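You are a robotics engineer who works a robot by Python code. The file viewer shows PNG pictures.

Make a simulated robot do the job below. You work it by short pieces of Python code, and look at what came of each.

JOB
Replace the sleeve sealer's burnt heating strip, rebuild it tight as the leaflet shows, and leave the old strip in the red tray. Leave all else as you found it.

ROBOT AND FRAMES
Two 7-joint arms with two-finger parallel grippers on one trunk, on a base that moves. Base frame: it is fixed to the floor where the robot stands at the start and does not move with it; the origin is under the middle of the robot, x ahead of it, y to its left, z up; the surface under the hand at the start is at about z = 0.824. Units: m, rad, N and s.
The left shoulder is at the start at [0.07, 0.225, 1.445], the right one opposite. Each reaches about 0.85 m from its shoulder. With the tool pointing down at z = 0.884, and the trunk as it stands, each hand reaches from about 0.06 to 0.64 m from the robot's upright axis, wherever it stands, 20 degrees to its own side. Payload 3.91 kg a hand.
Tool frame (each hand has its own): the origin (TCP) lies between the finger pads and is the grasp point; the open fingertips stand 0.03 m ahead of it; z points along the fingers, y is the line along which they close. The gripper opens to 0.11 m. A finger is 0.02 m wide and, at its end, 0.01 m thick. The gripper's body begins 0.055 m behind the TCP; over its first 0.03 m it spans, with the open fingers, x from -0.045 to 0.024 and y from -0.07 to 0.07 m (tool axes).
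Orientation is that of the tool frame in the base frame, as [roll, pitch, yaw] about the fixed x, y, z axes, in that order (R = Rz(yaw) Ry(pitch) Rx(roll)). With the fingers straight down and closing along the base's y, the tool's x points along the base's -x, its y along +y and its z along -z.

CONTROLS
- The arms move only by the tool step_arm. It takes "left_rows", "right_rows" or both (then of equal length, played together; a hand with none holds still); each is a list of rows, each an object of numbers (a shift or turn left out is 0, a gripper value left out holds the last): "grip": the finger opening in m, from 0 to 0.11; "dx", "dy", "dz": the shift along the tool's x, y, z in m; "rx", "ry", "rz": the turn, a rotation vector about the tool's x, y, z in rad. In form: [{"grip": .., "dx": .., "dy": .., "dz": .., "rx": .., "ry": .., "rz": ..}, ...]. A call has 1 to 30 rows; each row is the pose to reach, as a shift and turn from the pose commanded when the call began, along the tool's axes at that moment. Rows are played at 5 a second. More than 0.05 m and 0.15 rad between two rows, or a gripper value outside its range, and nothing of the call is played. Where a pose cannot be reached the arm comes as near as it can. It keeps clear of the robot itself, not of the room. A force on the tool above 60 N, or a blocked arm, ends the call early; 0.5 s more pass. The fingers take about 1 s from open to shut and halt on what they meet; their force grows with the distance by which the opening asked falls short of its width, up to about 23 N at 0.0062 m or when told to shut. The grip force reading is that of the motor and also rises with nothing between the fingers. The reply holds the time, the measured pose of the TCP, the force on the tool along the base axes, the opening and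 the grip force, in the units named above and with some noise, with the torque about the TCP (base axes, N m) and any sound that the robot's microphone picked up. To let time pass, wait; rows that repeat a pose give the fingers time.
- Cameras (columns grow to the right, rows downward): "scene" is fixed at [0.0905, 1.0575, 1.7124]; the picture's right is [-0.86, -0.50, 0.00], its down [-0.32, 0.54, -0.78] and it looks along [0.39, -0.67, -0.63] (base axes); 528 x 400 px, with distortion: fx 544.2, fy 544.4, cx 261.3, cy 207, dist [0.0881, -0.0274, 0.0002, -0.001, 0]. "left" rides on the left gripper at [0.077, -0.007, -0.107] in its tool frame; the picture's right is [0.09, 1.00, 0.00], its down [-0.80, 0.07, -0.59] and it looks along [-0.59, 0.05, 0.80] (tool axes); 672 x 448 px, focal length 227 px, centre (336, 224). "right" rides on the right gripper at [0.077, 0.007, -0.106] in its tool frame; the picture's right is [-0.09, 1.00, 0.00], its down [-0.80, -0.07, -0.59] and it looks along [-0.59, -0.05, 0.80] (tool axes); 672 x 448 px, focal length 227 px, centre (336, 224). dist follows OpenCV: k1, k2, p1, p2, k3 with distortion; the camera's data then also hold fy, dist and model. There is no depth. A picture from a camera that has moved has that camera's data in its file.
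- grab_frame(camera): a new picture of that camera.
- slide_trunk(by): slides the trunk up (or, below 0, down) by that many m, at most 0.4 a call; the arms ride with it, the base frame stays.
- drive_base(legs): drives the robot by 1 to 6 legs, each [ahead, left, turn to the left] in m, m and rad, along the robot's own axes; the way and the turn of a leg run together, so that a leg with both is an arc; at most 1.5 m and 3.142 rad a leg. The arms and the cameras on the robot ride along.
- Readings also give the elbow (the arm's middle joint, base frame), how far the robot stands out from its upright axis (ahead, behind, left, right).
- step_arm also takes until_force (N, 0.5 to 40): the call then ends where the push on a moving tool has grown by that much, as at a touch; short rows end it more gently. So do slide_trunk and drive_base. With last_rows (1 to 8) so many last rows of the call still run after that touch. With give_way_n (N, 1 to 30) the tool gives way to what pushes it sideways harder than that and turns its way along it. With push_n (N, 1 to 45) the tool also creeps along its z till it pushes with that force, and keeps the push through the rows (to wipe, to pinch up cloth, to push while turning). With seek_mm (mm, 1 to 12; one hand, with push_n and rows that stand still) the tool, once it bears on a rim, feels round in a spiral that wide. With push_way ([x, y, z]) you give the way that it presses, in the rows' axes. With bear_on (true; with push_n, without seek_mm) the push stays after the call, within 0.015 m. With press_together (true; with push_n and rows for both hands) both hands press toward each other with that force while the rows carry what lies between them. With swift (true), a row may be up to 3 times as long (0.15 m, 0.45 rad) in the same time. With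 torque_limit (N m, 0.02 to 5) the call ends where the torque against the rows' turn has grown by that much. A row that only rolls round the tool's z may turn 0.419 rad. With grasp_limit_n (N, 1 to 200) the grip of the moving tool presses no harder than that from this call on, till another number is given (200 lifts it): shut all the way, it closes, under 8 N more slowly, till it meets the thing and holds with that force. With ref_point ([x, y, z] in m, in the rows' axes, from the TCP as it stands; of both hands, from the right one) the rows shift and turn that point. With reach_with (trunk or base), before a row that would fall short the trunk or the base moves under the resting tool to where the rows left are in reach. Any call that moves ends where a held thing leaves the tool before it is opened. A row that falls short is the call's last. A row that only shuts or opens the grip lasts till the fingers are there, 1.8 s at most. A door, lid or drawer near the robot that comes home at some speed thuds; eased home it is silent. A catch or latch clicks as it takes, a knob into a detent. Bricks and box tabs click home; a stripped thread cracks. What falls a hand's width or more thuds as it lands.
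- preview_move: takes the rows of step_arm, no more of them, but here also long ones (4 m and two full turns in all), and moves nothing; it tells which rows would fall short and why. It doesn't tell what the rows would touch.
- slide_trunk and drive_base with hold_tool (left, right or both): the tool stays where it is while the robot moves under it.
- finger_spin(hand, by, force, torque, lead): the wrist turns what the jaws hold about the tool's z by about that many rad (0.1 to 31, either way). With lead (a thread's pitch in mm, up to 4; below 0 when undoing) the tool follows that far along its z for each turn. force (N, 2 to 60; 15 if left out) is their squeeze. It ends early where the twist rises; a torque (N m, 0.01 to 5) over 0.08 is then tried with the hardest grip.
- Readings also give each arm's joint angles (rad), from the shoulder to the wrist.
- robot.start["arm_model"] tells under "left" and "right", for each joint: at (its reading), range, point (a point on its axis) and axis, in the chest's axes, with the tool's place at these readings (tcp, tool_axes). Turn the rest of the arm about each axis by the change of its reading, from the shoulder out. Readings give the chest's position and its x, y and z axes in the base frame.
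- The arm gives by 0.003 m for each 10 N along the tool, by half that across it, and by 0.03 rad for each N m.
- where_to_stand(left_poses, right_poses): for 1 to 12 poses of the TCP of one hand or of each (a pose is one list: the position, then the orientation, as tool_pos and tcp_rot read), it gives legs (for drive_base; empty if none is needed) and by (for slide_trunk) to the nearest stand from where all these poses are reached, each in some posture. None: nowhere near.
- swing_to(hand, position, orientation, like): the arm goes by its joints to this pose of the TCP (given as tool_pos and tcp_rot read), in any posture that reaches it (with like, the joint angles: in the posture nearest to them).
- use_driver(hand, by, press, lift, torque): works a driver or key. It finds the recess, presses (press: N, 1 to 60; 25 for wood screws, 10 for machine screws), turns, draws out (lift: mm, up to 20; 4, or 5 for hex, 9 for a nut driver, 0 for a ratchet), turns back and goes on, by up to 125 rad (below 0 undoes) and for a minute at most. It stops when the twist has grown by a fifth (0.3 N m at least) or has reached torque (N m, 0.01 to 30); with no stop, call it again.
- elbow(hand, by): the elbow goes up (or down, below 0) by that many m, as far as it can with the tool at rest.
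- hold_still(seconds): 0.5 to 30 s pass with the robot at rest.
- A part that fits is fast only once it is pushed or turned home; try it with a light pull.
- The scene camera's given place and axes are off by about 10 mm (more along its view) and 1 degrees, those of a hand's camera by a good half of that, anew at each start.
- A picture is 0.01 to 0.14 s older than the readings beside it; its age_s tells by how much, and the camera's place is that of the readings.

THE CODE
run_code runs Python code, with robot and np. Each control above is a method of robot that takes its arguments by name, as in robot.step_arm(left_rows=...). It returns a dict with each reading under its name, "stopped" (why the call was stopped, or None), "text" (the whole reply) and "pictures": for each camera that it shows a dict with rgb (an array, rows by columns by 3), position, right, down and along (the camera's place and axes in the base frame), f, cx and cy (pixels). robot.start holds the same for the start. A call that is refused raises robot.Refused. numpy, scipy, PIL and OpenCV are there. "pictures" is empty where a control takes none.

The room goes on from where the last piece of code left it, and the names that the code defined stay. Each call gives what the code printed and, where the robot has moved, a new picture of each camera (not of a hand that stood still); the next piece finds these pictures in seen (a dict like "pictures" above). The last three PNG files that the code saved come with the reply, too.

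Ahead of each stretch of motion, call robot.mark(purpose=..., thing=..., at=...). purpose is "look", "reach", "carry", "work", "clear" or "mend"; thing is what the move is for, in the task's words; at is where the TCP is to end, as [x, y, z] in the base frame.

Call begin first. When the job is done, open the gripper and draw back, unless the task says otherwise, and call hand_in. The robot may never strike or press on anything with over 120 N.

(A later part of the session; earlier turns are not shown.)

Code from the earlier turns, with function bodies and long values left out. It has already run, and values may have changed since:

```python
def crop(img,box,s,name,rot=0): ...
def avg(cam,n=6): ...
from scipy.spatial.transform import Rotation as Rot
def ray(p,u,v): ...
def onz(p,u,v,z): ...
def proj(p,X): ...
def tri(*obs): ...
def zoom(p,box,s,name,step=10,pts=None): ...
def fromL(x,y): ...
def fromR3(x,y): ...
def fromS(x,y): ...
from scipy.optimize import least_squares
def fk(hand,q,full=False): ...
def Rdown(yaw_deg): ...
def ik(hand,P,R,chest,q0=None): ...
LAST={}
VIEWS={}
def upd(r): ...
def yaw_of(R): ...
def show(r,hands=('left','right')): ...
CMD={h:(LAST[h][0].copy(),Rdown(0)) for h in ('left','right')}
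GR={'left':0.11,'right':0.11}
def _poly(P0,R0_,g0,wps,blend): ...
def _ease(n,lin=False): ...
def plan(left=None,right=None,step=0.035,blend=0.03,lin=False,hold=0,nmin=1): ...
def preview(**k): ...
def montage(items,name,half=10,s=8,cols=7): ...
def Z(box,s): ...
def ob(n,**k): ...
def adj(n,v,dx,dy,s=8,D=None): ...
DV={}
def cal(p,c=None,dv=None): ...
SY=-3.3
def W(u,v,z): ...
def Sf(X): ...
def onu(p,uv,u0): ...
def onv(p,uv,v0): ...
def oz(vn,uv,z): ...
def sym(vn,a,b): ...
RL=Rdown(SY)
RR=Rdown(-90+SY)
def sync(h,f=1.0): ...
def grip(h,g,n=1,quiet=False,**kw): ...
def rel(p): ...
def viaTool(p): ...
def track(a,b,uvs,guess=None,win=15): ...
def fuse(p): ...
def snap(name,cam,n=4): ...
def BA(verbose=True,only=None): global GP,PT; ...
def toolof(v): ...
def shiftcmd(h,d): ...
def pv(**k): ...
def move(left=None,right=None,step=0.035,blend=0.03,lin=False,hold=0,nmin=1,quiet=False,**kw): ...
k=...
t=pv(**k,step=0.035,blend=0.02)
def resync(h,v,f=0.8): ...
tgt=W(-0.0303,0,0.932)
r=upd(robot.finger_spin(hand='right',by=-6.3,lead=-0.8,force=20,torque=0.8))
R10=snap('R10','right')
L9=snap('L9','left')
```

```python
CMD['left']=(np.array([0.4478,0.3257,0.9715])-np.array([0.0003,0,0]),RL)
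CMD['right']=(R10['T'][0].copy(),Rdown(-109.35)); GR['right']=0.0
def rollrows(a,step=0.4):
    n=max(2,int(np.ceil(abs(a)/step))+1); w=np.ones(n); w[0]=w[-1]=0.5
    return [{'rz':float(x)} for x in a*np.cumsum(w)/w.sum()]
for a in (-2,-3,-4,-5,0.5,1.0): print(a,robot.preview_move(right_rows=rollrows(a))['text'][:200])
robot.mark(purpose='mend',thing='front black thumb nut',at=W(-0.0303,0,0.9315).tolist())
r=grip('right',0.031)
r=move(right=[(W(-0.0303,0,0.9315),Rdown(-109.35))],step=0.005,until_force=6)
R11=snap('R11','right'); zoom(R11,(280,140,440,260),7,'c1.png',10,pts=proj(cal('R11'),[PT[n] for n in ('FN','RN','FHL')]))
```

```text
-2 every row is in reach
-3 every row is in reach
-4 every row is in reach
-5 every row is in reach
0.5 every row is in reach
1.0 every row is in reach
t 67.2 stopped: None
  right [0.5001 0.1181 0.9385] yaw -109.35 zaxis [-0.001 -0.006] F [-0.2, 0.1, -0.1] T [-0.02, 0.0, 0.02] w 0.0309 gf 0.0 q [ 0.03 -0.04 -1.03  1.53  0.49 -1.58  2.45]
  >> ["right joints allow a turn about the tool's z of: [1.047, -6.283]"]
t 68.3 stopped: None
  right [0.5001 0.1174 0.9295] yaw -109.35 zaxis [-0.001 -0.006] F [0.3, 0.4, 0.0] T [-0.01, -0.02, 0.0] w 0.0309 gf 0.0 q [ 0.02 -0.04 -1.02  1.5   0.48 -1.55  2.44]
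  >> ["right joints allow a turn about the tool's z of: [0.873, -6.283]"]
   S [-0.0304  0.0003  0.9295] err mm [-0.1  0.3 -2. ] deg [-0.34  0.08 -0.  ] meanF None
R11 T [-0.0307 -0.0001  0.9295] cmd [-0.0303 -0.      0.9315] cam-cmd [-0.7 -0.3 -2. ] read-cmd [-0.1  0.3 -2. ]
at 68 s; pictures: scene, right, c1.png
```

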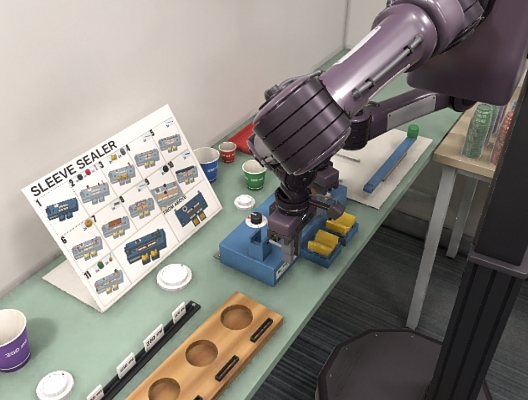

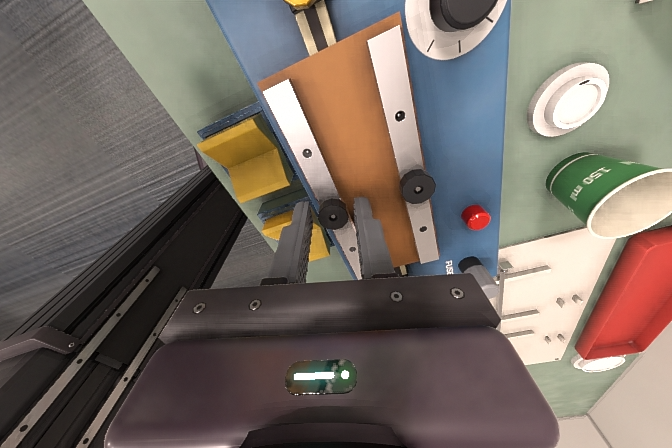

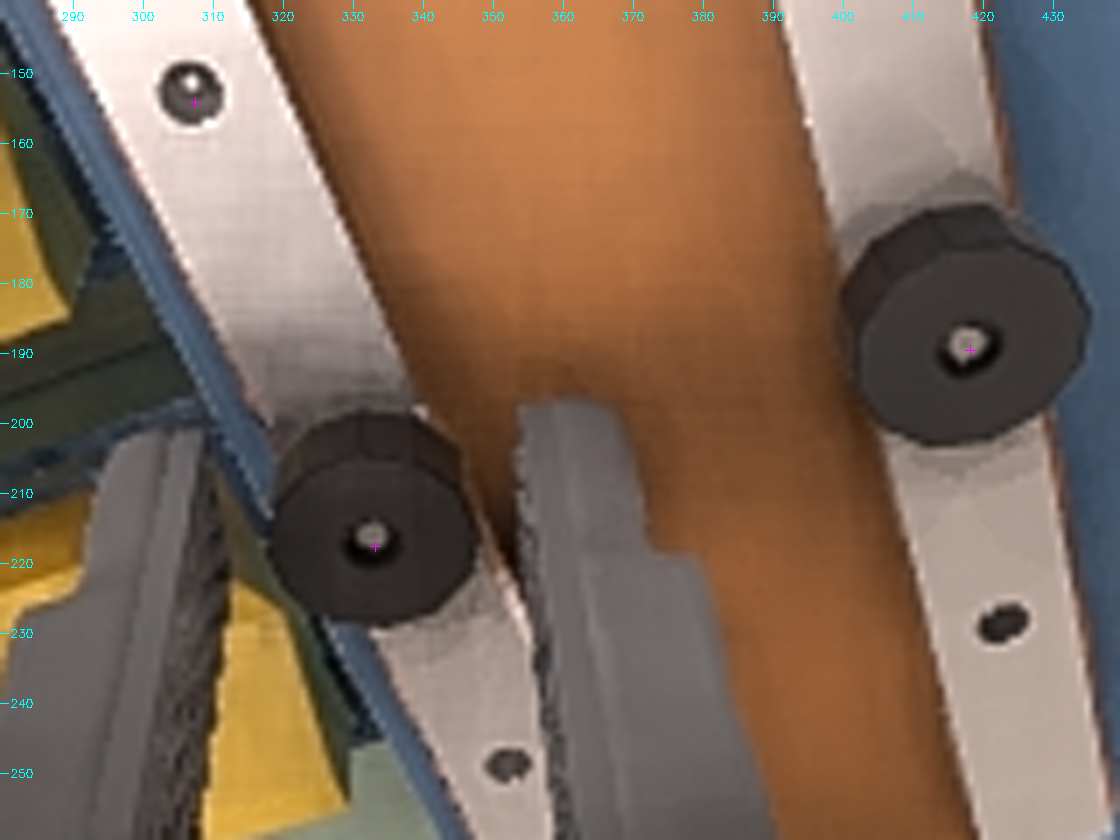

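```python
print('left',Sf(LAST['left'][0]), LAST['r']['chest position'])
resync('right','R11',1.0)
r=move(right=[(W(-0.0303,0,0.9308),Rdown(-109.35),0.0)],hold=4,grasp_limit_n=200)
def roll(h,a,step=0.4,dz=0,quiet=False,**kw):
    rows=rollrows(a,step)
    if dz:
        for w in rows: w['dz']=dz*w['rz']/a
    r=upd(robot.step_arm(**{h+'_rows':rows},**kw))
    P,R=CMD[h]
    if r['stopped']:
        rv=Rot.from_matrix(R.T@LAST[h][1]).as_rotvec()[2]
        CMD[h]=(P,Rdown(yaw_of(LAST[h][1])))
    else: CMD[h]=(P+R[:,2]*dz,R@Rot.from_rotvec([0,0,a]).as_matrix())
    if not quiet: show(r,[h]); print('   S',Sf(LAST[h][0]),'left z',LAST['left'][0][2],'chest',r['chest position'])
    return r
robot.mark(purpose='work',thing='front black thumb nut',at=W(-0.0303,0,0.9308).tolist())
r=roll('right',-1.0,step=0.2)
R12=snap('R12','right'); zoom(R12,(280,140,440,260),7,'c1.png',10)
```

```text
left [-0.0946  0.2059  0.9719] [0.2009, 0.0344, 1.4471]
t 69.3 stopped: None
  right [0.5006 0.1179 0.9299] yaw -109.35 zaxis [-0.001 -0.006] F [2.8, 2.3, 0.0] T [-0.03, -0.03, 0.03] w 0.0209 gf 23.3 q [ 0.02 -0.04 -1.02  1.5   0.49 -1.55  2.44]
  >> ["right joints allow a turn about the tool's z of: [0.873, -6.283]"]
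   S [-0.0299  0.0008  0.9299] err mm [ 0.4  0.8 -0.9] deg [-0.34  0.08 -0.  ] meanF [1.6, 1.76, -0.07]
t 70.9 stopped: None
  right [0.5006 0.1163 0.9297] yaw -51.72 zaxis [ 0.    -0.005] F [1.8, -1.3, 0.8] T [0.06, -0.07, -0.03] w 0.0209 gf 22.9 q [ 0.02 -0.02 -0.94  1.53  0.04 -1.55  1.81]
  >> ["right joints allow a turn about the tool's z of: [1.92, -6.283]"]
   S [-0.0298 -0.0008  0.9297] left z 0.972 chest [0.2013, 0.0339, 1.4468]
R12 T [-0.03   -0.0011  0.9297] cmd [-0.0303 -0.      0.9308] cam-cmd [-0.  -1.5 -1.1] read-cmd [ 0.4 -0.8 -1.1]
at 71 s; pictures: scene, right, c1.png
```

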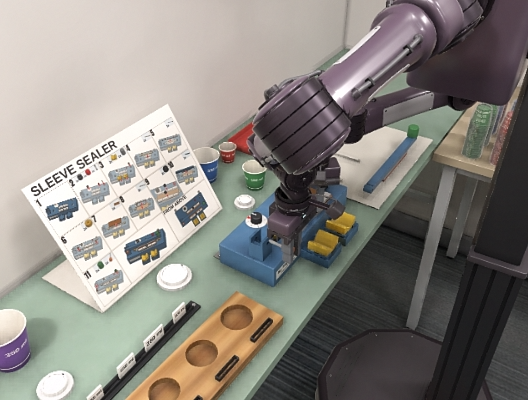

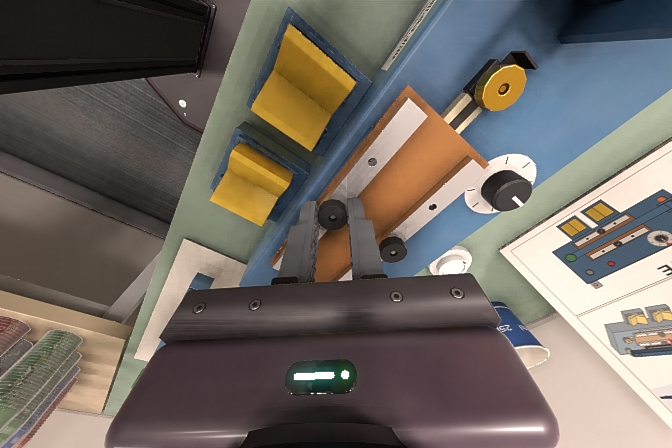

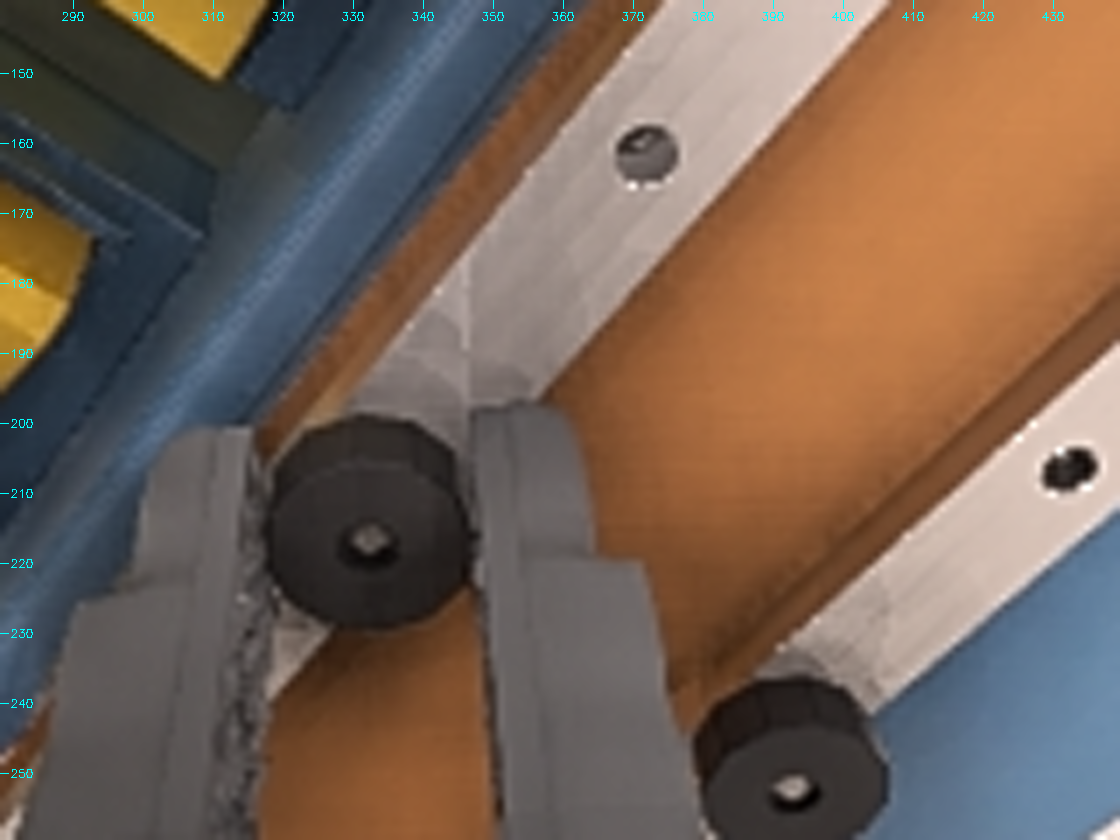

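```python
t=robot.preview_move(right_rows=rollrows(-4.0))['text']; print(t)
if 'every' in t:
    r=roll('right',-4.0)
    R13=snap('R13','right'); zoom(R13,(280,140,440,260),7,'c1.png',10)
```

```text
every row is in reach
t 73.4 stopped: None
  right [0.5007 0.117  0.9316] yaw 176.91 zaxis [-0.005 -0.   ] F [1.4, 2.9, -0.4] T [0.03, -0.06, 0.0] w 0.0209 gf 22.9 q [ 0.19 -0.08 -0.82  1.36 -1.24 -1.48 -1.03]
  >> ["right joints allow a turn about the tool's z of: [4.538, -3.316]"]
   S [-0.0298 -0.0001  0.9316] left z 0.9717 chest [0.2017, 0.0337, 1.4483]
R13 T [-0.0304 -0.0003  0.9313] cmd [-0.0303 -0.      0.9308] cam-cmd [-0.8 -0.5  0.1] read-cmd [ 0.5 -0.1  0.8]
at 73 s; pictures: scene, right, c1.png
```

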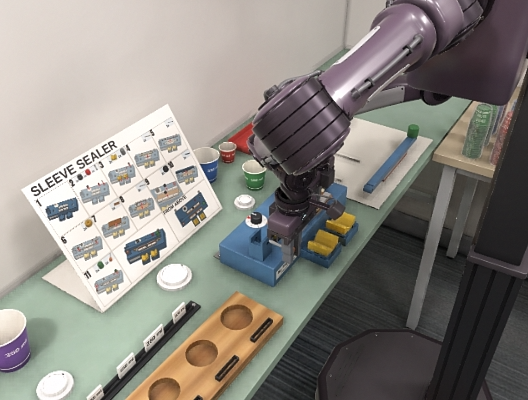

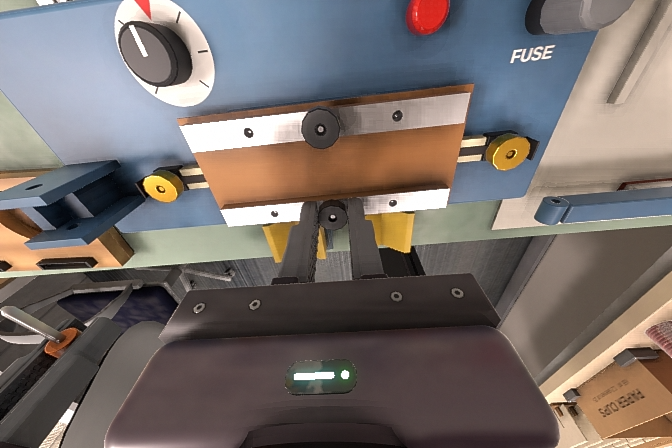

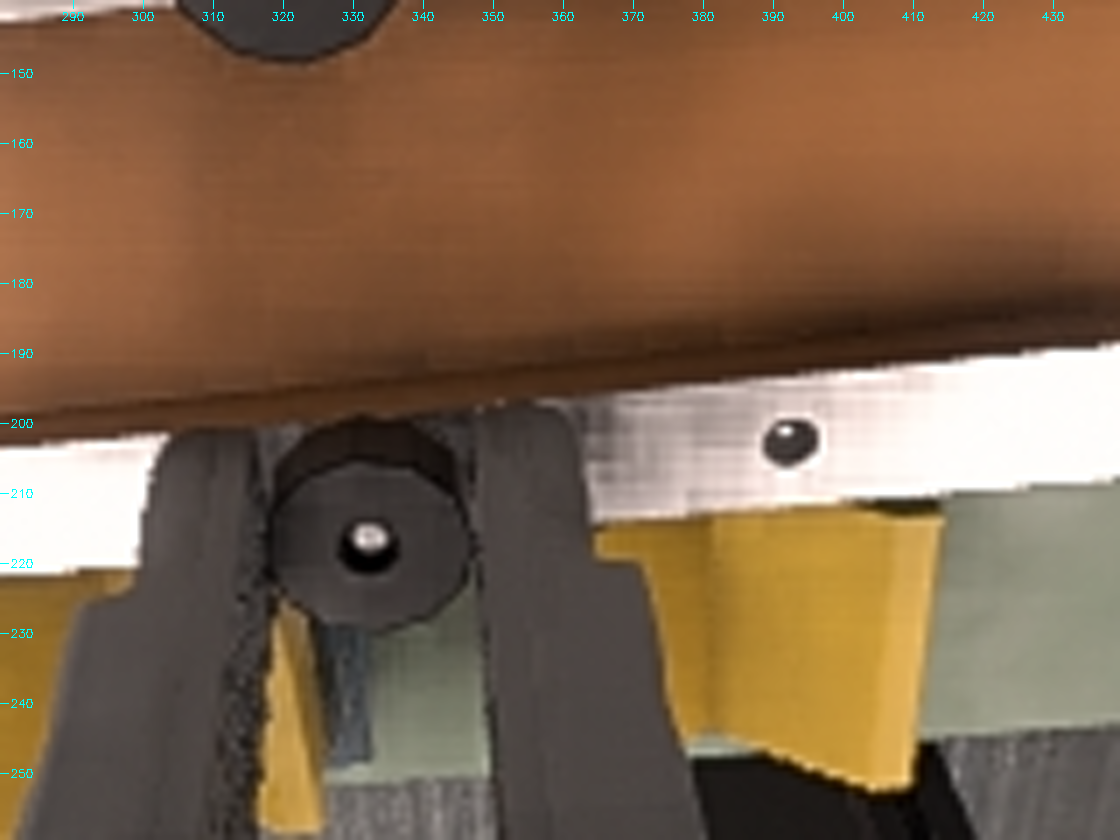

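```python
r=roll('right',-1.6)
def pulltest(h,d=0.002):
    r=move(**{h:[(CMD[h][0]+[0,0,d],CMD[h][1])]},hold=3,quiet=True)
    print('pull',d,'meanF',r.get(h+'_mean force'),'S',Sf(LAST[h][0]),'w',LAST[h+'_g'],r['stopped']); return r
r=pulltest('right',0.0025)
R14=snap('R14','right'); zoom(R14,(300,185,370,245),12,'c1.png',10)
```

```text
t 74.7 stopped: None
  right [0.501  0.1167 0.9319] yaw -91.08 zaxis [-0.001 -0.003] F [2.0, 1.2, -0.2] T [-0.01, -0.07, -0.06] w 0.0209 gf 23.5 q [ 0.23 -0.07 -0.86  1.33 -1.33 -1.44 -2.52]
  >> ["right joints allow a turn about the tool's z of: [4.712, -1.745]"]
   S [-0.0294 -0.0004  0.9319] left z 0.9714 chest [0.2032, 0.034, 1.4472]
pull 0.0025 meanF [4.09, 1.6, -5.89] S [-0.0294 -0.0004  0.9319] w 0.0209 None
R14 T [-0.0301 -0.0004  0.9305] cmd [-0.0303 -0.      0.9333] cam-cmd [-0.5 -0.4 -4.1] read-cmd [ 0.8 -0.4 -1.4]
at 76 s; pictures: scene, right, c1.png
```

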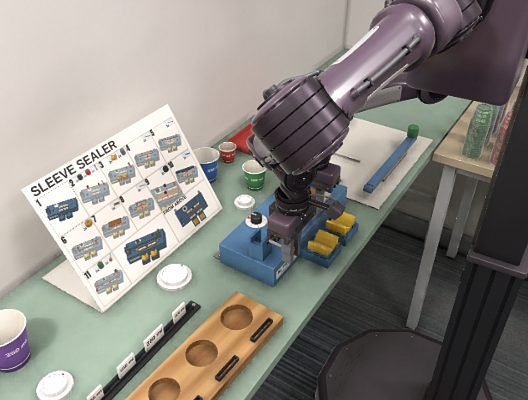

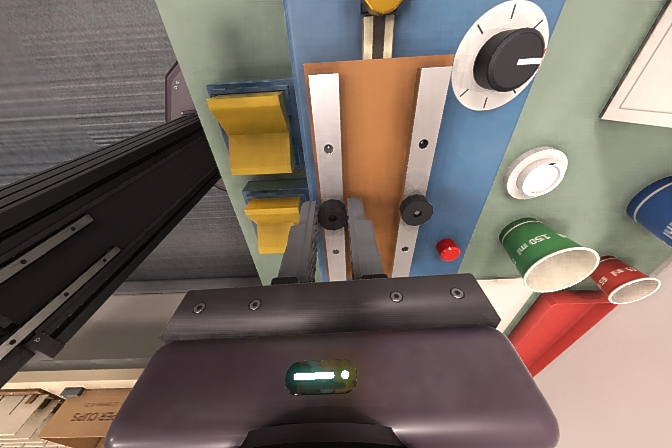

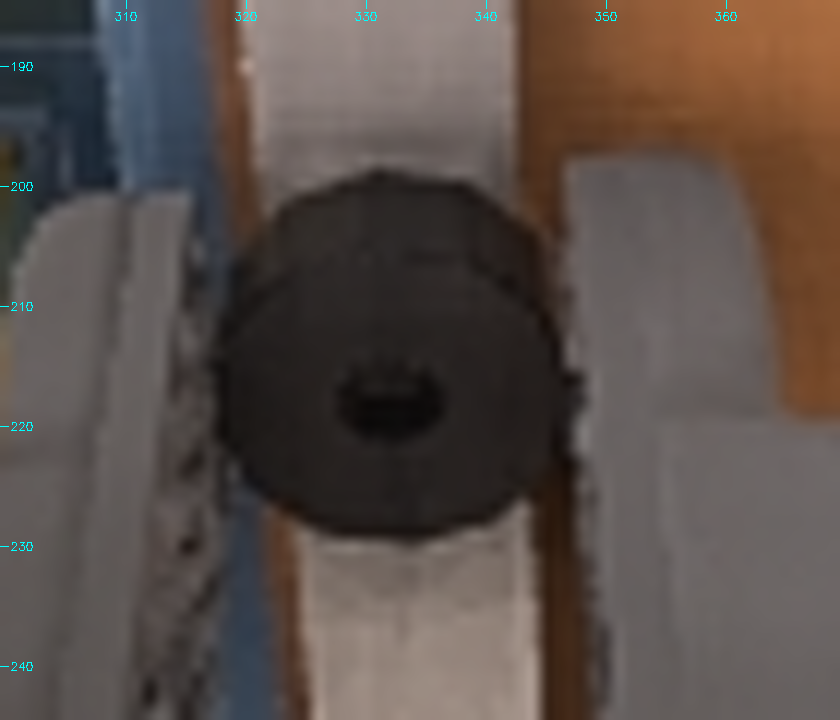

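```python
def stroke(h,a,dz_open=0.0,gopen=0.030,test=0.002,step=0.4):
    rows=[{'grip':gopen}]+([{'dz':dz_open}] if dz_open else [])
    r=upd(robot.step_arm(**{h+'_rows':rows})); CMD[h]=(CMD[h][0]+CMD[h][1][:,2]*dz_open,CMD[h][1]); GR[h]=gopen
    r=roll(h,-a,quiet=True); 
    if r['stopped']: show(r,[h]); return r
    r=grip(h,0.0,quiet=True); print('regrip w',LAST[h+'_g'],'F',r[h+'_ft_force'],'S',Sf(LAST[h][0]),'q',np.round(r[h+'_joint angles'],2))
    r=roll(h,a,step=step)
    if r['stopped'] or not test: return r
    return pulltest(h,test)
print(robot.preview_move(right_rows=rollrows(6.4))['text'])
r=stroke('right',-6.4,dz_open=0.0012,test=0.0025)
R15=snap('R15','right'); zoom(R15,(300,185,370,245),12,'c1.png',10)
```

```text
every row is in reach
regrip w 0.0207 F [2.8, 0.4, -0.3] S [-0.03    0.0017  0.9315] q [ 0.03 -0.12 -1.07  1.43  1.   -1.53  1.78]
t 85.7 stopped: None
  right [0.4999 0.1166 0.9332] yaw -90.79 zaxis [ 0.002 -0.001] F [3.8, -0.9, 2.0] T [0.05, -0.09, 0.0] w 0.0207 gf 23.2 q [ 0.2  -0.08 -0.83  1.35 -1.28 -1.48 -2.59]
  >> ["right joints allow a turn about the tool's z of: [4.712, -1.745]"]
   S [-0.0305 -0.0005  0.9332] left z 0.9772 chest [0.2033, 0.0337, 1.4474]
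pull 0.0025 meanF [3.43, 0.96, -3.7] S [-0.0305 -0.0005  0.9332] w 0.0207 None
R15 T [-0.0305 -0.0004  0.9329] cmd [-0.0303 -0.      0.9346] cam-cmd [-0.2 -0.2 -2.1] read-cmd [-0.3 -0.5 -1.4]
at 87 s; pictures: scene, left, c1.png
```

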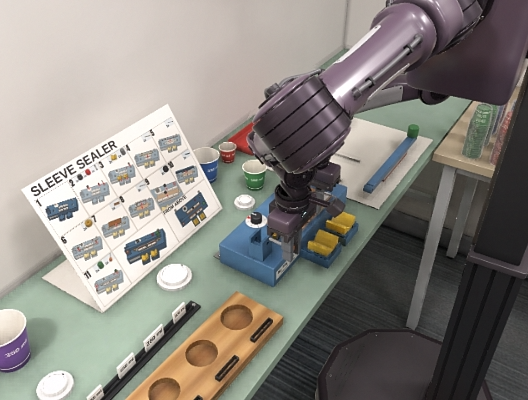

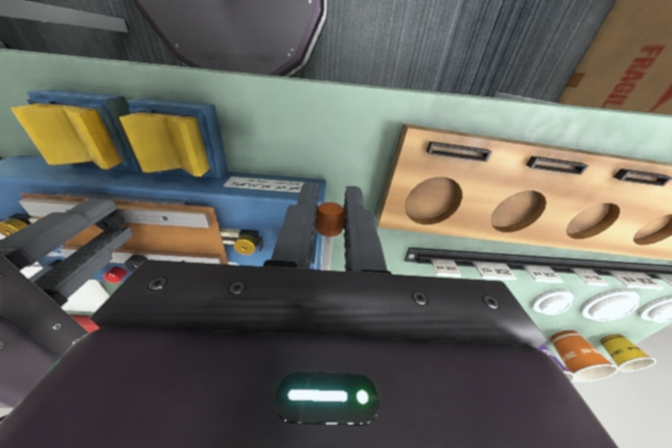

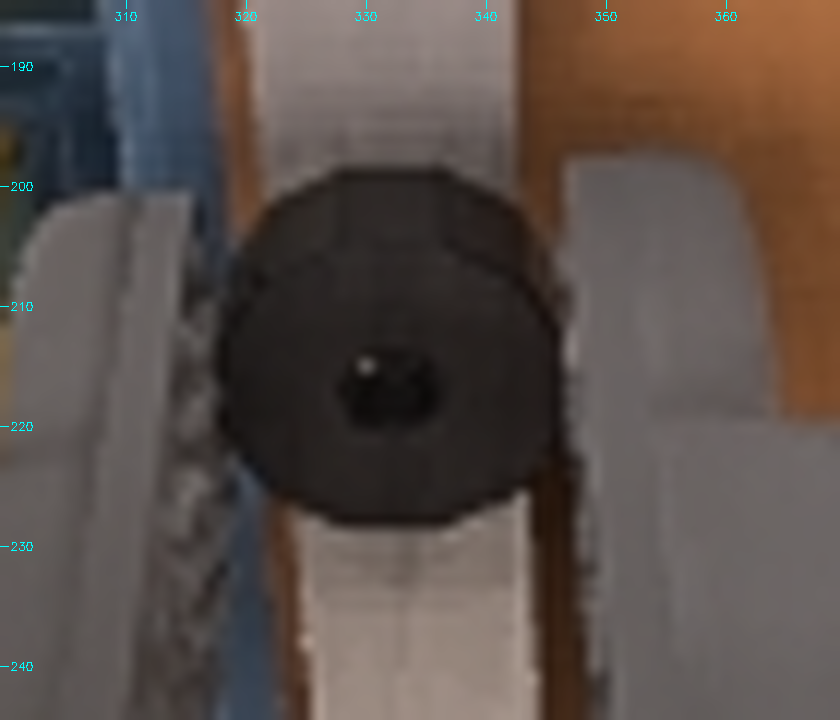

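```python
def undo_loop(h,n,net=0.0008,test=0.0025,a=-6.4,first_dz=None):
    for i in range(n):
        r=stroke(h,a,dz_open=(test-net) if (i or first_dz is None) else first_dz,test=test)
        if r['stopped']: return False
        if r[h+'_mean force'][2]>-2.0: print('free?'); return True
    return False
ok=undo_loop('right',2,first_dz=0.0022)
R16=snap('R16','right'); zoom(R16,(300,185,370,245),12,'c1.png',10)
```

```text
regrip w 0.0209 F [0.7, -0.1, -0.4] S [-0.0298  0.0011  0.9326] q [ 0.03 -0.12 -1.06  1.43  0.98 -1.53  1.8 ]
t 96.5 stopped: None
  right [0.5002 0.1181 0.9335] yaw -90.85 zaxis [ 0.    -0.001] F [2.3, 0.4, 2.6] T [0.02, 0.06, -0.03] w 0.0208 gf 22.9 q [ 0.21 -0.08 -0.83  1.35 -1.31 -1.47 -2.56]
  >> ["right joints allow a turn about the tool's z of: [4.712, -1.745]"]
   S [-0.0303  0.001   0.9335] left z 0.9787 chest [0.202, 0.0329, 1.4472]
pull 0.0025 meanF [2.62, 0.13, -6.63] S [-0.0302  0.001   0.9335] w 0.0208 None
regrip w 0.0209 F [2.0, 2.8, 0.5] S [-0.0299  0.0001  0.9327] q [ 0.03 -0.13 -1.07  1.42  1.04 -1.53  1.74]
t 107.6 stopped: None
  right [0.5001 0.1171 0.9331] yaw -90.73 zaxis [0.001 0.002] F [3.0, 0.8, 2.4] T [-0.01, -0.02, -0.02] w 0.0209 gf 23.2 q [ 0.2  -0.08 -0.82  1.36 -1.3  -1.48 -2.58]
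  >> ["right joints allow a turn about the tool's z of: [4.712, -1.745]"]
   S [-0.0304 -0.      0.9331] left z 0.9834 chest [0.2024, 0.0326, 1.4462]
pull 0.0025 meanF [3.13, 1.02, -0.24] S [-0.0307  0.0014  0.9351] w 0.0206 None
free?
R16 T [-0.0309  0.0001  0.9353] cmd [-0.0303 -0.      0.9357] cam-cmd [-0.8 -1.  -0.3] read-cmd [-0.4  1.4 -0.6]
at 108 s; pictures: scene, left, c1.png
```

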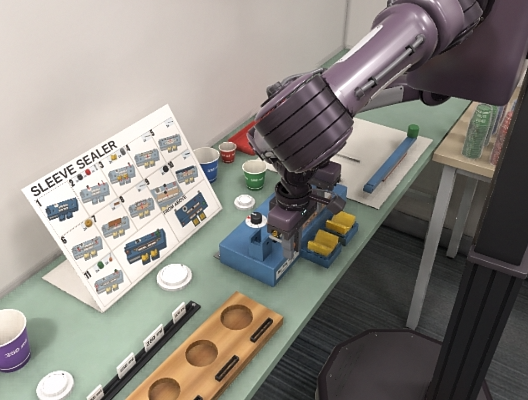

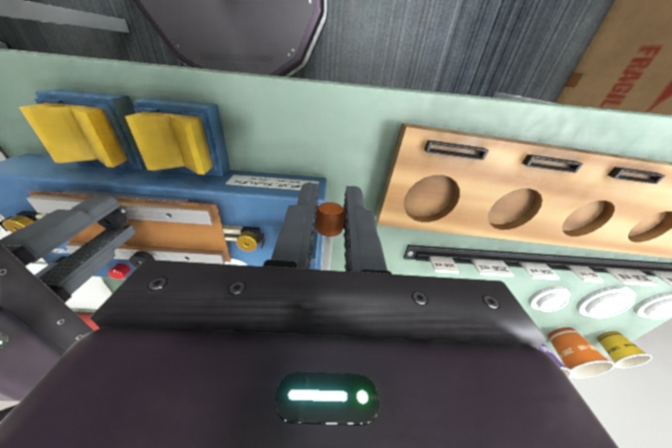

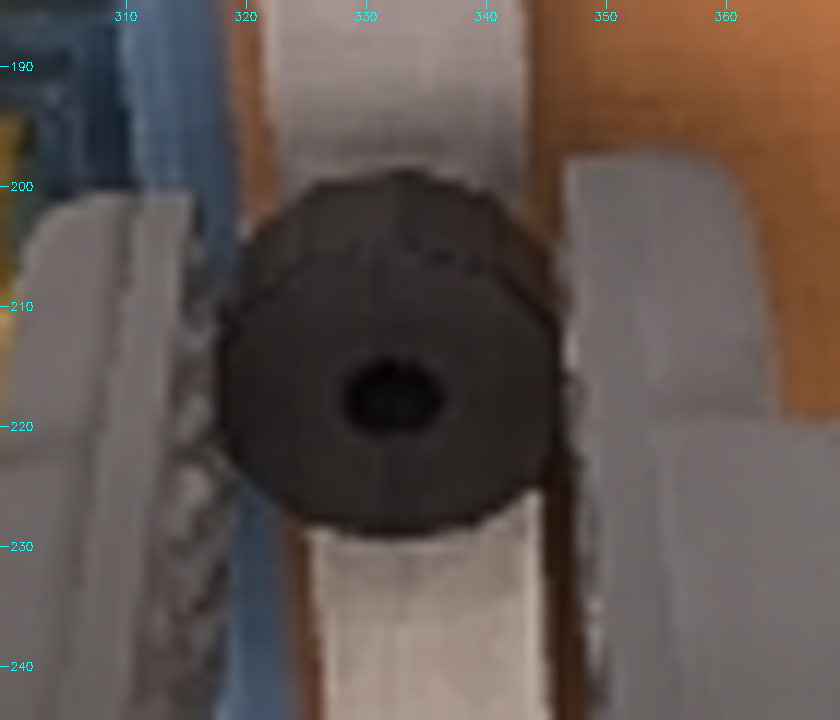

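```python
YAW={'right':yaw_of(CMD['right'][1])%360,'left':SY}
def rows4(h,wps,step=0.035,rstep=0.35,blend=0.02,lin=False,hold=0):
    P0,R0_=CMD[h]; X=[np.r_[P0,np.radians(YAW[h])*step/rstep,GR[h]]]
    for w in wps:
        y=X[-1][3] if len(w)<2 or w[1] is None else np.radians(w[1])*step/rstep
        X.append(np.r_[w[0],y,w[2] if len(w)>2 else X[-1][4]])
    X=np.array(X); pts=[X[0]]
    for i in range(1,len(X)-1):
        a,b,c=X[i-1],X[i],X[i+1]; la=np.linalg.norm((a-b)[:3]); lc=np.linalg.norm((c-b)[:3]); d=min(blend,0.5*la,0.5*lc)
        if d<1e-5: pts.append(b); continue
        p=b+(a-b)*d/la; q=b+(c-b)*d/lc
        for t in np.linspace(0,1,9): pts.append((1-t)**2*p+2*t*(1-t)*b+t*t*q)
    pts.append(X[-1]); pts=np.array(pts)
    s=np.r_[0,np.cumsum(np.maximum(np.linalg.norm(np.diff(pts[:,:3],axis=0),axis=1),np.abs(np.diff(pts[:,3])))+1e-9)]
    n=1
    while np.max(np.diff(np.r_[0,_ease(n,lin)]))*s[-1]>step*1.0001: n+=1
    assert n+hold<=30,n
    rows=[]; ug=np.ptp(pts[:,4])>1e-6
    for f in list(_ease(n,lin))+[1]*hold:
        x=np.array([np.interp(f*s[-1],s,pts[:,j]) for j in range(5)]); d=R0_.T@(x[:3]-P0)
        w=dict(dx=float(d[0]),dy=float(d[1]),dz=float(d[2]),rz=float(-(x[3]-X[0][3])*rstep/step))
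        if ug: w['grip']=float(np.clip(x[4],0,.11))
        rows.append(w)
    return rows,(X[-1][:3],np.degrees(X[-1][3]*rstep/step),X[-1][4])
def go(h,wps,dry=False,quiet=False,step=0.035,rstep=0.35,blend=0.02,lin=False,hold=0,**kw):
    rows,(P,y,g)=rows4(h,wps,step,rstep,blend,lin,hold)
    t=robot.preview_move(**{h+'_rows':rows})['text']
    if dry or 'every row' not in t: print(len(rows),t); return None
    if np.max(np.abs(np.diff([0]+[w['rz'] for w in rows])))>0.149: kw['swift']=True
    P0,R0_=CMD[h]
    r=upd(robot.step_arm(**{h+'_rows':rows},**kw)); GR[h]=g
    if r['stopped']:
        pts=np.array([P0]+[P0+R0_@np.array([w['dx'],w['dy'],w['dz']]) for w in rows])
        dense=np.concatenate([np.linspace(a,b,50) for a,b in zip(pts[:-1],pts[1:])])
        Pn=dense[np.argmin(np.linalg.norm(dense-LAST[h][0],axis=1))]
        if abs(y-YAW[h])>0.5: print('!! stopped while turning')
        CMD[h]=(Pn,Rdown(y))
    else: CMD[h]=(P.copy(),Rdown(y))
    YAW[h]=y
    if not quiet:
        show(r,[h]); print('   S',Sf(LAST[h][0]),'cmd',Sf(CMD[h][0]),'meanF',r.get(h+'_mean force'))
    return r
print(YAW)
NP={'FN':W(-0.035,-0.215,0),'RN':W(-0.035,-0.265,0),'BR':W(-0.035,-0.315,0),'BL':W(-0.035,-0.365,0)}
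def up(p,z): return np.r_[p[:2],z]
y0=YAW['right']
for yp in (SY,180+SY):
    go('right',[(W(-0.0303,0,0.958),y0),(W(-0.035,-0.2,0.955),yp+ (20 if yp<90 else 10)),(up(NP['FN'],0.91),yp),(up(NP['FN'],0.866),yp)],dry=True,blend=0.012)
```

```text
{'right': np.float64(268.8021447863433), 'left': -3.3}
19 every row is in reach
12 every row is in reach
at 108 s; pictures: scene
```

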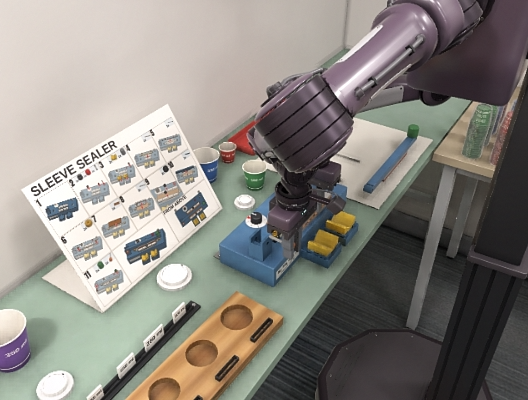

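```python
yp=180+SY
robot.mark(purpose='carry',thing='front black thumb nut',at=up(NP['FN'],0.857).tolist())
r=go('right',[(W(-0.0303,0,0.947),y0)],step=0.005,rstep=0.1)
if abs(r['right_ft_force'][2])<2.5 and r['right_grip_width']>0.019:
    r=go('right',[(W(-0.0303,0,0.96),y0),(W(-0.035,-0.2,0.955),yp),(up(NP['FN'],0.91),yp),(up(NP['FN'],0.866),yp)],blend=0.02,rstep=0.3)
    r=go('right',[(up(NP['FN'],0.851),yp)],step=0.0025,rstep=0.1,lin=True,until_force=2.5)
    R17=snap('R17','right'); zoom(R17,(300,185,370,245),12,'c1.png',10)
```

```text
t 109.6 stopped: None
  right [0.5003 0.1169 0.947 ] yaw -91.08 zaxis [-0.003  0.001] F [-0.4, -0.3, 0.2] T [0.01, 0.0, 0.05] w 0.0206 gf 23.3 q [ 0.13 -0.13 -0.72  1.4  -1.31 -1.58 -2.65]
  >> ["right joints allow a turn about the tool's z of: [5.061, 0.0]"]
   S [-0.0302 -0.0002  0.947 ] cmd [-0.0303 -0.      0.947 ] meanF None
t 112.9 stopped: None
  right [ 0.4831 -0.0977  0.8661] yaw 176.56 zaxis [-0.002  0.001] F [-0.4, -0.2, -0.8] T [-0.03, -0.01, 0.0] w 0.0206 gf 23.7 q [-0.28  0.33 -0.44  1.72 -0.6  -1.27 -1.98]
  >> ["right joints allow a turn about the tool's z of: [2.967, -2.793]"]
   S [-0.035  -0.2155  0.8661] cmd [-0.035 -0.215  0.866] meanF None
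t 114.7 stopped: stopped in row 6 (right hand): the force on the tool changed by as much as was asked; the commanded pose now lies on the row's line, as far along as the tool got
  right [ 0.4832 -0.0976  0.8567] yaw 176.56 zaxis [-0.002  0.001] F [0.2, -0.4, -0.2] T [-0.03, -0.02, 0.01] w 0.0206 gf 22.5 q [-0.26  0.35 -0.47  1.69 -0.58 -1.24 -1.98]
  >> ["right joints allow a turn about the tool's z of: [2.793, -2.793]", "stopped in row 6 (right hand): the force on the tool changed by as much as was asked; the commanded pose now lies on the row's line, as far along as the tool got"]
   S [-0.0349 -0.2153  0.8567] cmd [-0.035  -0.215   0.8567] meanF None
R17 T [-0.0352 -0.2151  0.8561] cmd [-0.035  -0.215   0.8567] cam-cmd [-0.5  0.2 -1.3] read-cmd [ 0.1 -0.4 -0. ]
at 115 s; pictures: scene, right, c1.png
```

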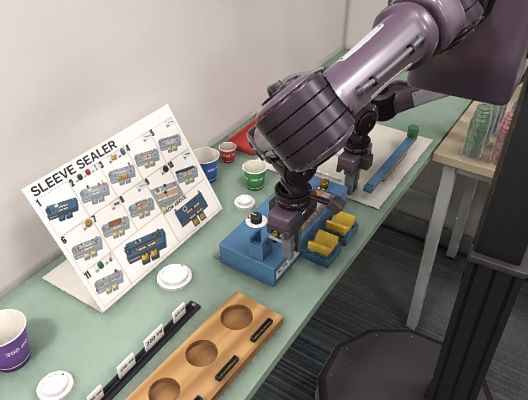

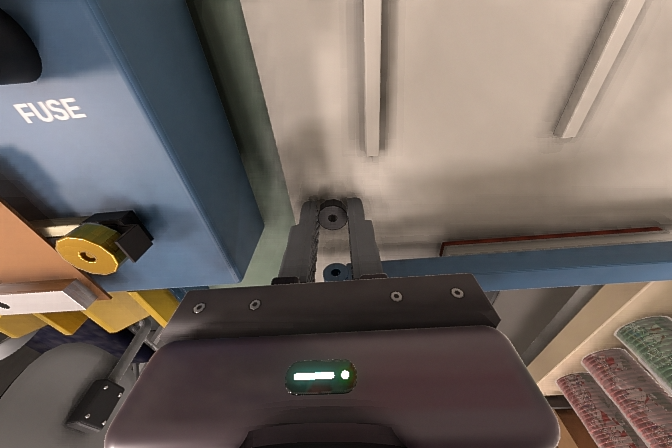

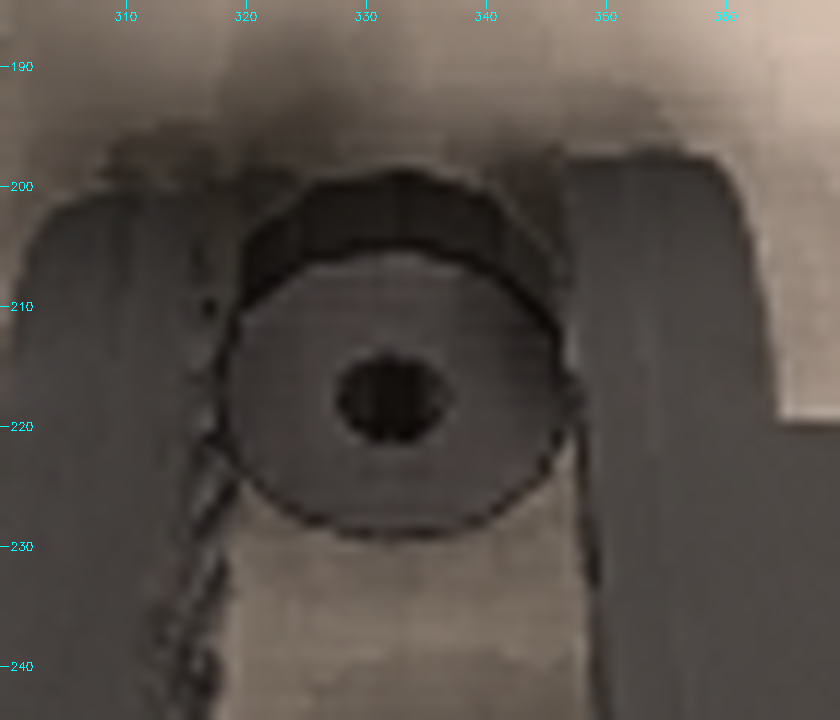

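```python
robot.mark(purpose='clear',thing='front black thumb nut',at=up(NP['FN'],0.90).tolist())
r=grip('right',0.031,quiet=True)
R18=snap('R18','right')
ys=-135
robot.mark(purpose='reach',thing='rear black thumb nut',at=W(0.0303,0,0.931).tolist())
r=go('right',[(up(NP['FN'],0.885),yp),(up(NP['FN'],0.95),140),(W(0.0303,-0.01,0.957),ys+15),(W(0.0303,0,0.947),ys)],blend=0.015,rstep=0.38,hold=1)
R19=snap('R19','right'); zoom(R19,(280,140,440,260),7,'c1.png',10,pts=proj(cal('R19'),[PT[n] for n in ('FN','RN','FHL','RHL')]))
```

```text
R18 T [-0.0355 -0.2158  0.8569] cmd [-0.035  -0.215   0.8567] cam-cmd [-0.2 -0.4  0.2] read-cmd [-0.8 -1.1  0.2]
20 right hand would fall short: row 18 (row 18: the arm would meet the robot's body; short by 0.008 m and 0.14 rad; another posture of the arm reaches the last pose; with reach_with the robot looks for a place from which the rows are in reach)
R19 T [-0.0355 -0.2158  0.8569] cmd [-0.035  -0.215   0.8567] cam-cmd [-0.2 -0.4  0.2] read-cmd [-0.8 -1.1  0.2]
at 116 s; pictures: scene, right, c1.png
```

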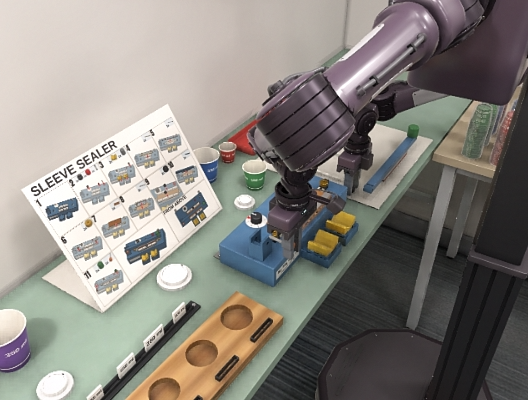

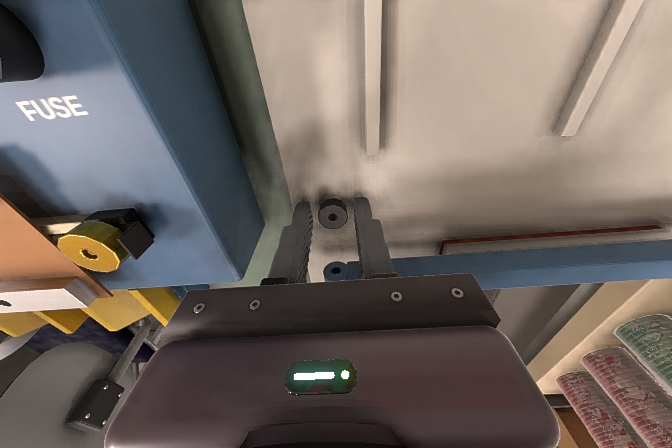

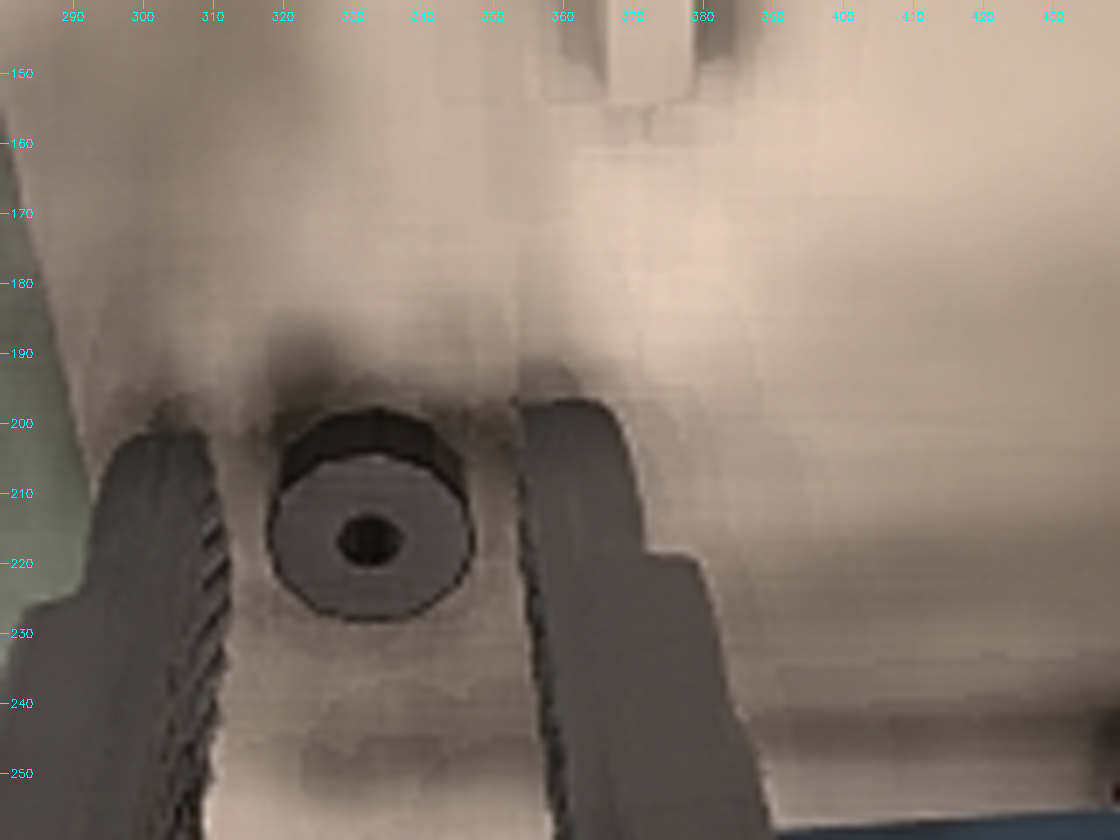

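```python
for ys in (-125,-115,-105,-93):
    wp=[(up(NP['FN'],0.885),yp),(up(NP['FN'],0.948),140),(W(0.0303,-0.01,0.955),ys+15),(W(0.0303,0,0.947),ys)]
    rows,_=rows4('right',wp,blend=0.015,rstep=0.38,hold=1); t=robot.preview_move(right_rows=rows)['text']; print(ys,t[:150])
    if 'every' in t: break
r=go('right',wp,blend=0.015,rstep=0.38,hold=1)
R19=snap('R19','right'); zoom(R19,(280,140,440,260),7,'c1.png',10,pts=proj(cal('R19'),[PT[n] for n in ('FN','RN','FHL','RHL')]))
```

```text
-125 every row is in reach
t 120.5 stopped: None
  right [0.5583 0.1051 0.9528] yaw -112.39 zaxis [-0.007 -0.   ] F [-0.4, 0.5, 0.0] T [0.01, 0.01, -0.01] w 0.031 gf 0.0 q [ 0.12 -0.13 -0.94  1.42  0.77 -1.61  2.13]
  >> ["right hand out of reach, approached as far as the arm can: row 17 (row 17: the arm would meet the robot's body; short by 0.008 m and 0.157 rad)", "right joints allow a turn about the tool's z of: [0.0, -3.316]"]
   S [ 0.0284 -0.0087  0.9528] cmd [0.0303 0.     0.947 ] meanF None
R19 T [ 0.0285 -0.0086  0.9526] cmd [0.0303 0.     0.947 ] cam-cmd [-2.2 -8.5  5.3] read-cmd [-2.4 -8.5  5.8]
at 120 s; pictures: scene, right, c1.png
```

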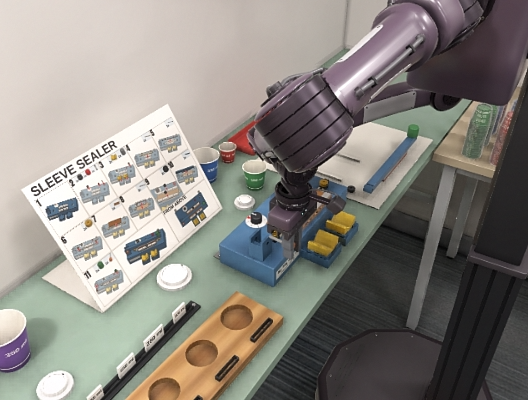

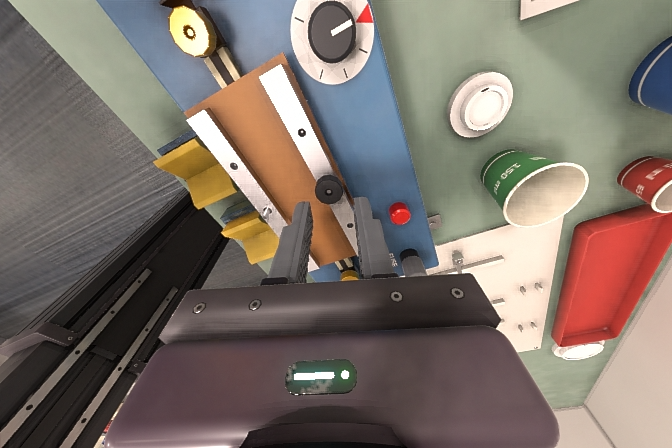

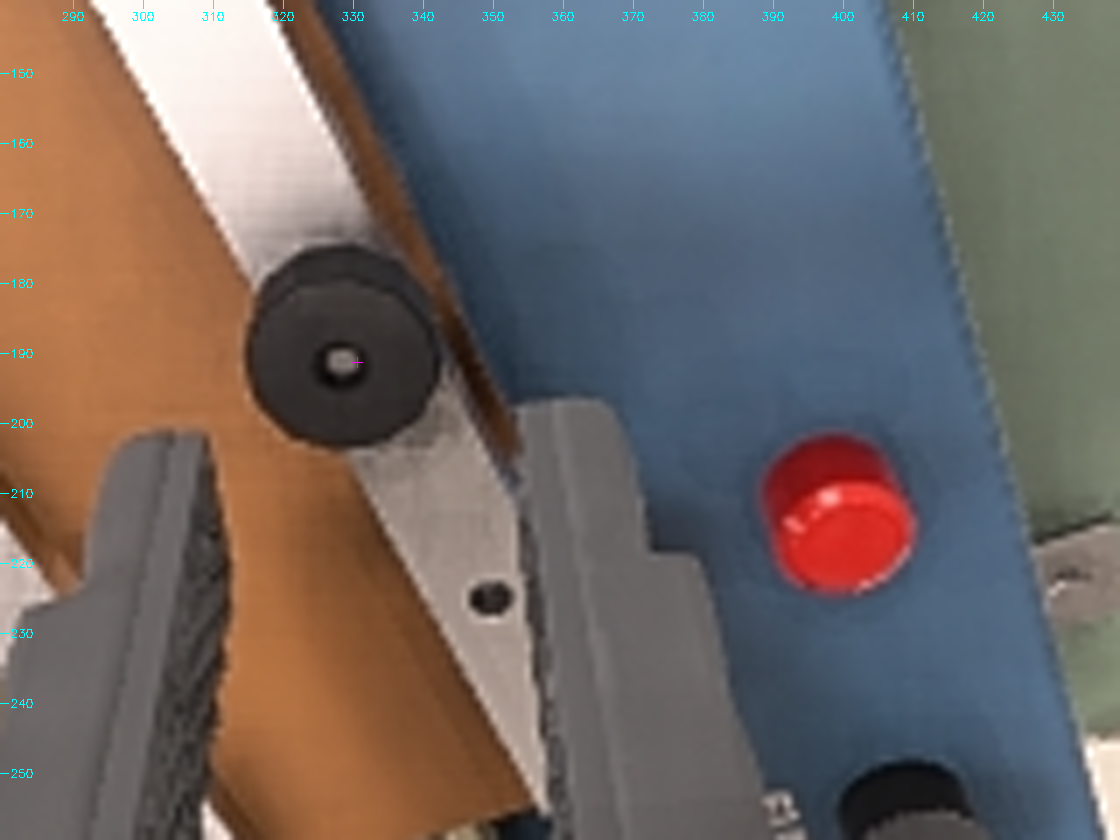

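```python
def short(r): return 'out of reach' in r['text']
def locate(v,obs,verbose=True):
    """pose of the view from known points; stores DV"""
    p=VIEWS[v]; X=np.array([PT[n] if isinstance(n,str) else n for n,_ in obs]); uv=np.array([o for _,o in obs])
    f=lambda d:np.r_[((np.atleast_2d(proj(cal(p,None,d),X))-uv)/0.4).ravel(),d[:3]/0.0012,d[3:]/0.002]
    s=least_squares(f,np.zeros(6),x_scale=0.001); DV[v]=s.x; P,R=toolof(v)
    if verbose: print(v,'located',Sf(P),'yaw %.2f'%yaw_of(R),'z',R[:2,2].round(4),'res',(s.fun[:-6]*0.4).round(1))
    return P,R
def blob(v,uv,r=5,dark=True):
    g=VIEWS[v]['rgb'].astype(float).mean(2); u,w=int(round(uv[0])),int(round(uv[1]))
    for it in range(2):
        p=g[w-r:w+r+1,u-r:u+r+1]; yy,xx=np.mgrid[-r:r+1,-r:r+1]
        bg=np.median(np.r_[p[0],p[-1],p[:,0],p[:,-1]])
        m=(p<(bg+p.min())/2) if dark else (p>(bg+p.max())/2)
        from scipy.ndimage import binary_fill_holes,label
        m=binary_fill_holes(m); lb,n=label(m)
        if n==0: return None
        k=min(range(1,n+1),key=lambda k:np.hypot(xx[lb==k].mean(),yy[lb==k].mean())-0.05*(lb==k).sum()); m=lb==k
        c=(u+xx[m].mean(),w+yy[m].mean()); u,w=int(round(c[0])),int(round(c[1]))
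    return c
PT['RHR']=W(0.0300,-0.0451,0.8994)
ob_=[(n,blob('R19',proj(cal('R19'),PT[n]),6)) for n in ('RHL','FHL','RHR')]; print(ob_)
P,R=locate('R19',ob_+[('RN',(328.3,191.1))])
YAW['right']=yaw_of(LAST['right'][1]); CMD['right']=((P+R19['T'][0])/2,Rdown(YAW['right']))
r=go('right',[(W(0.0303,0,0.946),-100),(W(0.0303,0,0.9315),-100)],step=0.008,rstep=0.14,blend=0.005)
R20=snap('R20','right'); zoom(R20,(300,185,370,245),12,'c1.png',10)
```

```text
[('RHL', (np.float64(301.3888888888889), np.float64(132.38888888888889))), ('FHL', (np.float64(233.5581395348837), np.float64(165.95348837209303))), ('RHR', (np.float64(349.5652173913044), np.float64(225.2608695652174)))]
R19 located [ 0.03   -0.0091  0.9529] yaw -112.38 z [-0.0072 -0.0019] res [-0.  -0.1 -0.1 -0.  -0.1 -0.   0.3  0.1]
t 122.5 stopped: None
  right [0.5598 0.1126 0.9327] yaw -99.73 zaxis [-0.    -0.006] F [0.1, 0.2, -0.1] T [0.0, 0.0, 0.0] w 0.031 gf 0.0 q [ 0.1  -0.13 -0.87  1.38  0.38 -1.54  2.24]
  >> ["right joints allow a turn about the tool's z of: [0.0, -6.283]"]
   S [ 0.0295 -0.0011  0.9327] cmd [0.0303 0.     0.9315] meanF None
R20 T [ 0.0298 -0.0013  0.9321] cmd [0.0303 0.     0.9315] cam-cmd [-0.3 -1.5 -0.1] read-cmd [-0.9 -1.   1.2]
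at 122 s; pictures: scene, right, c1.png
```

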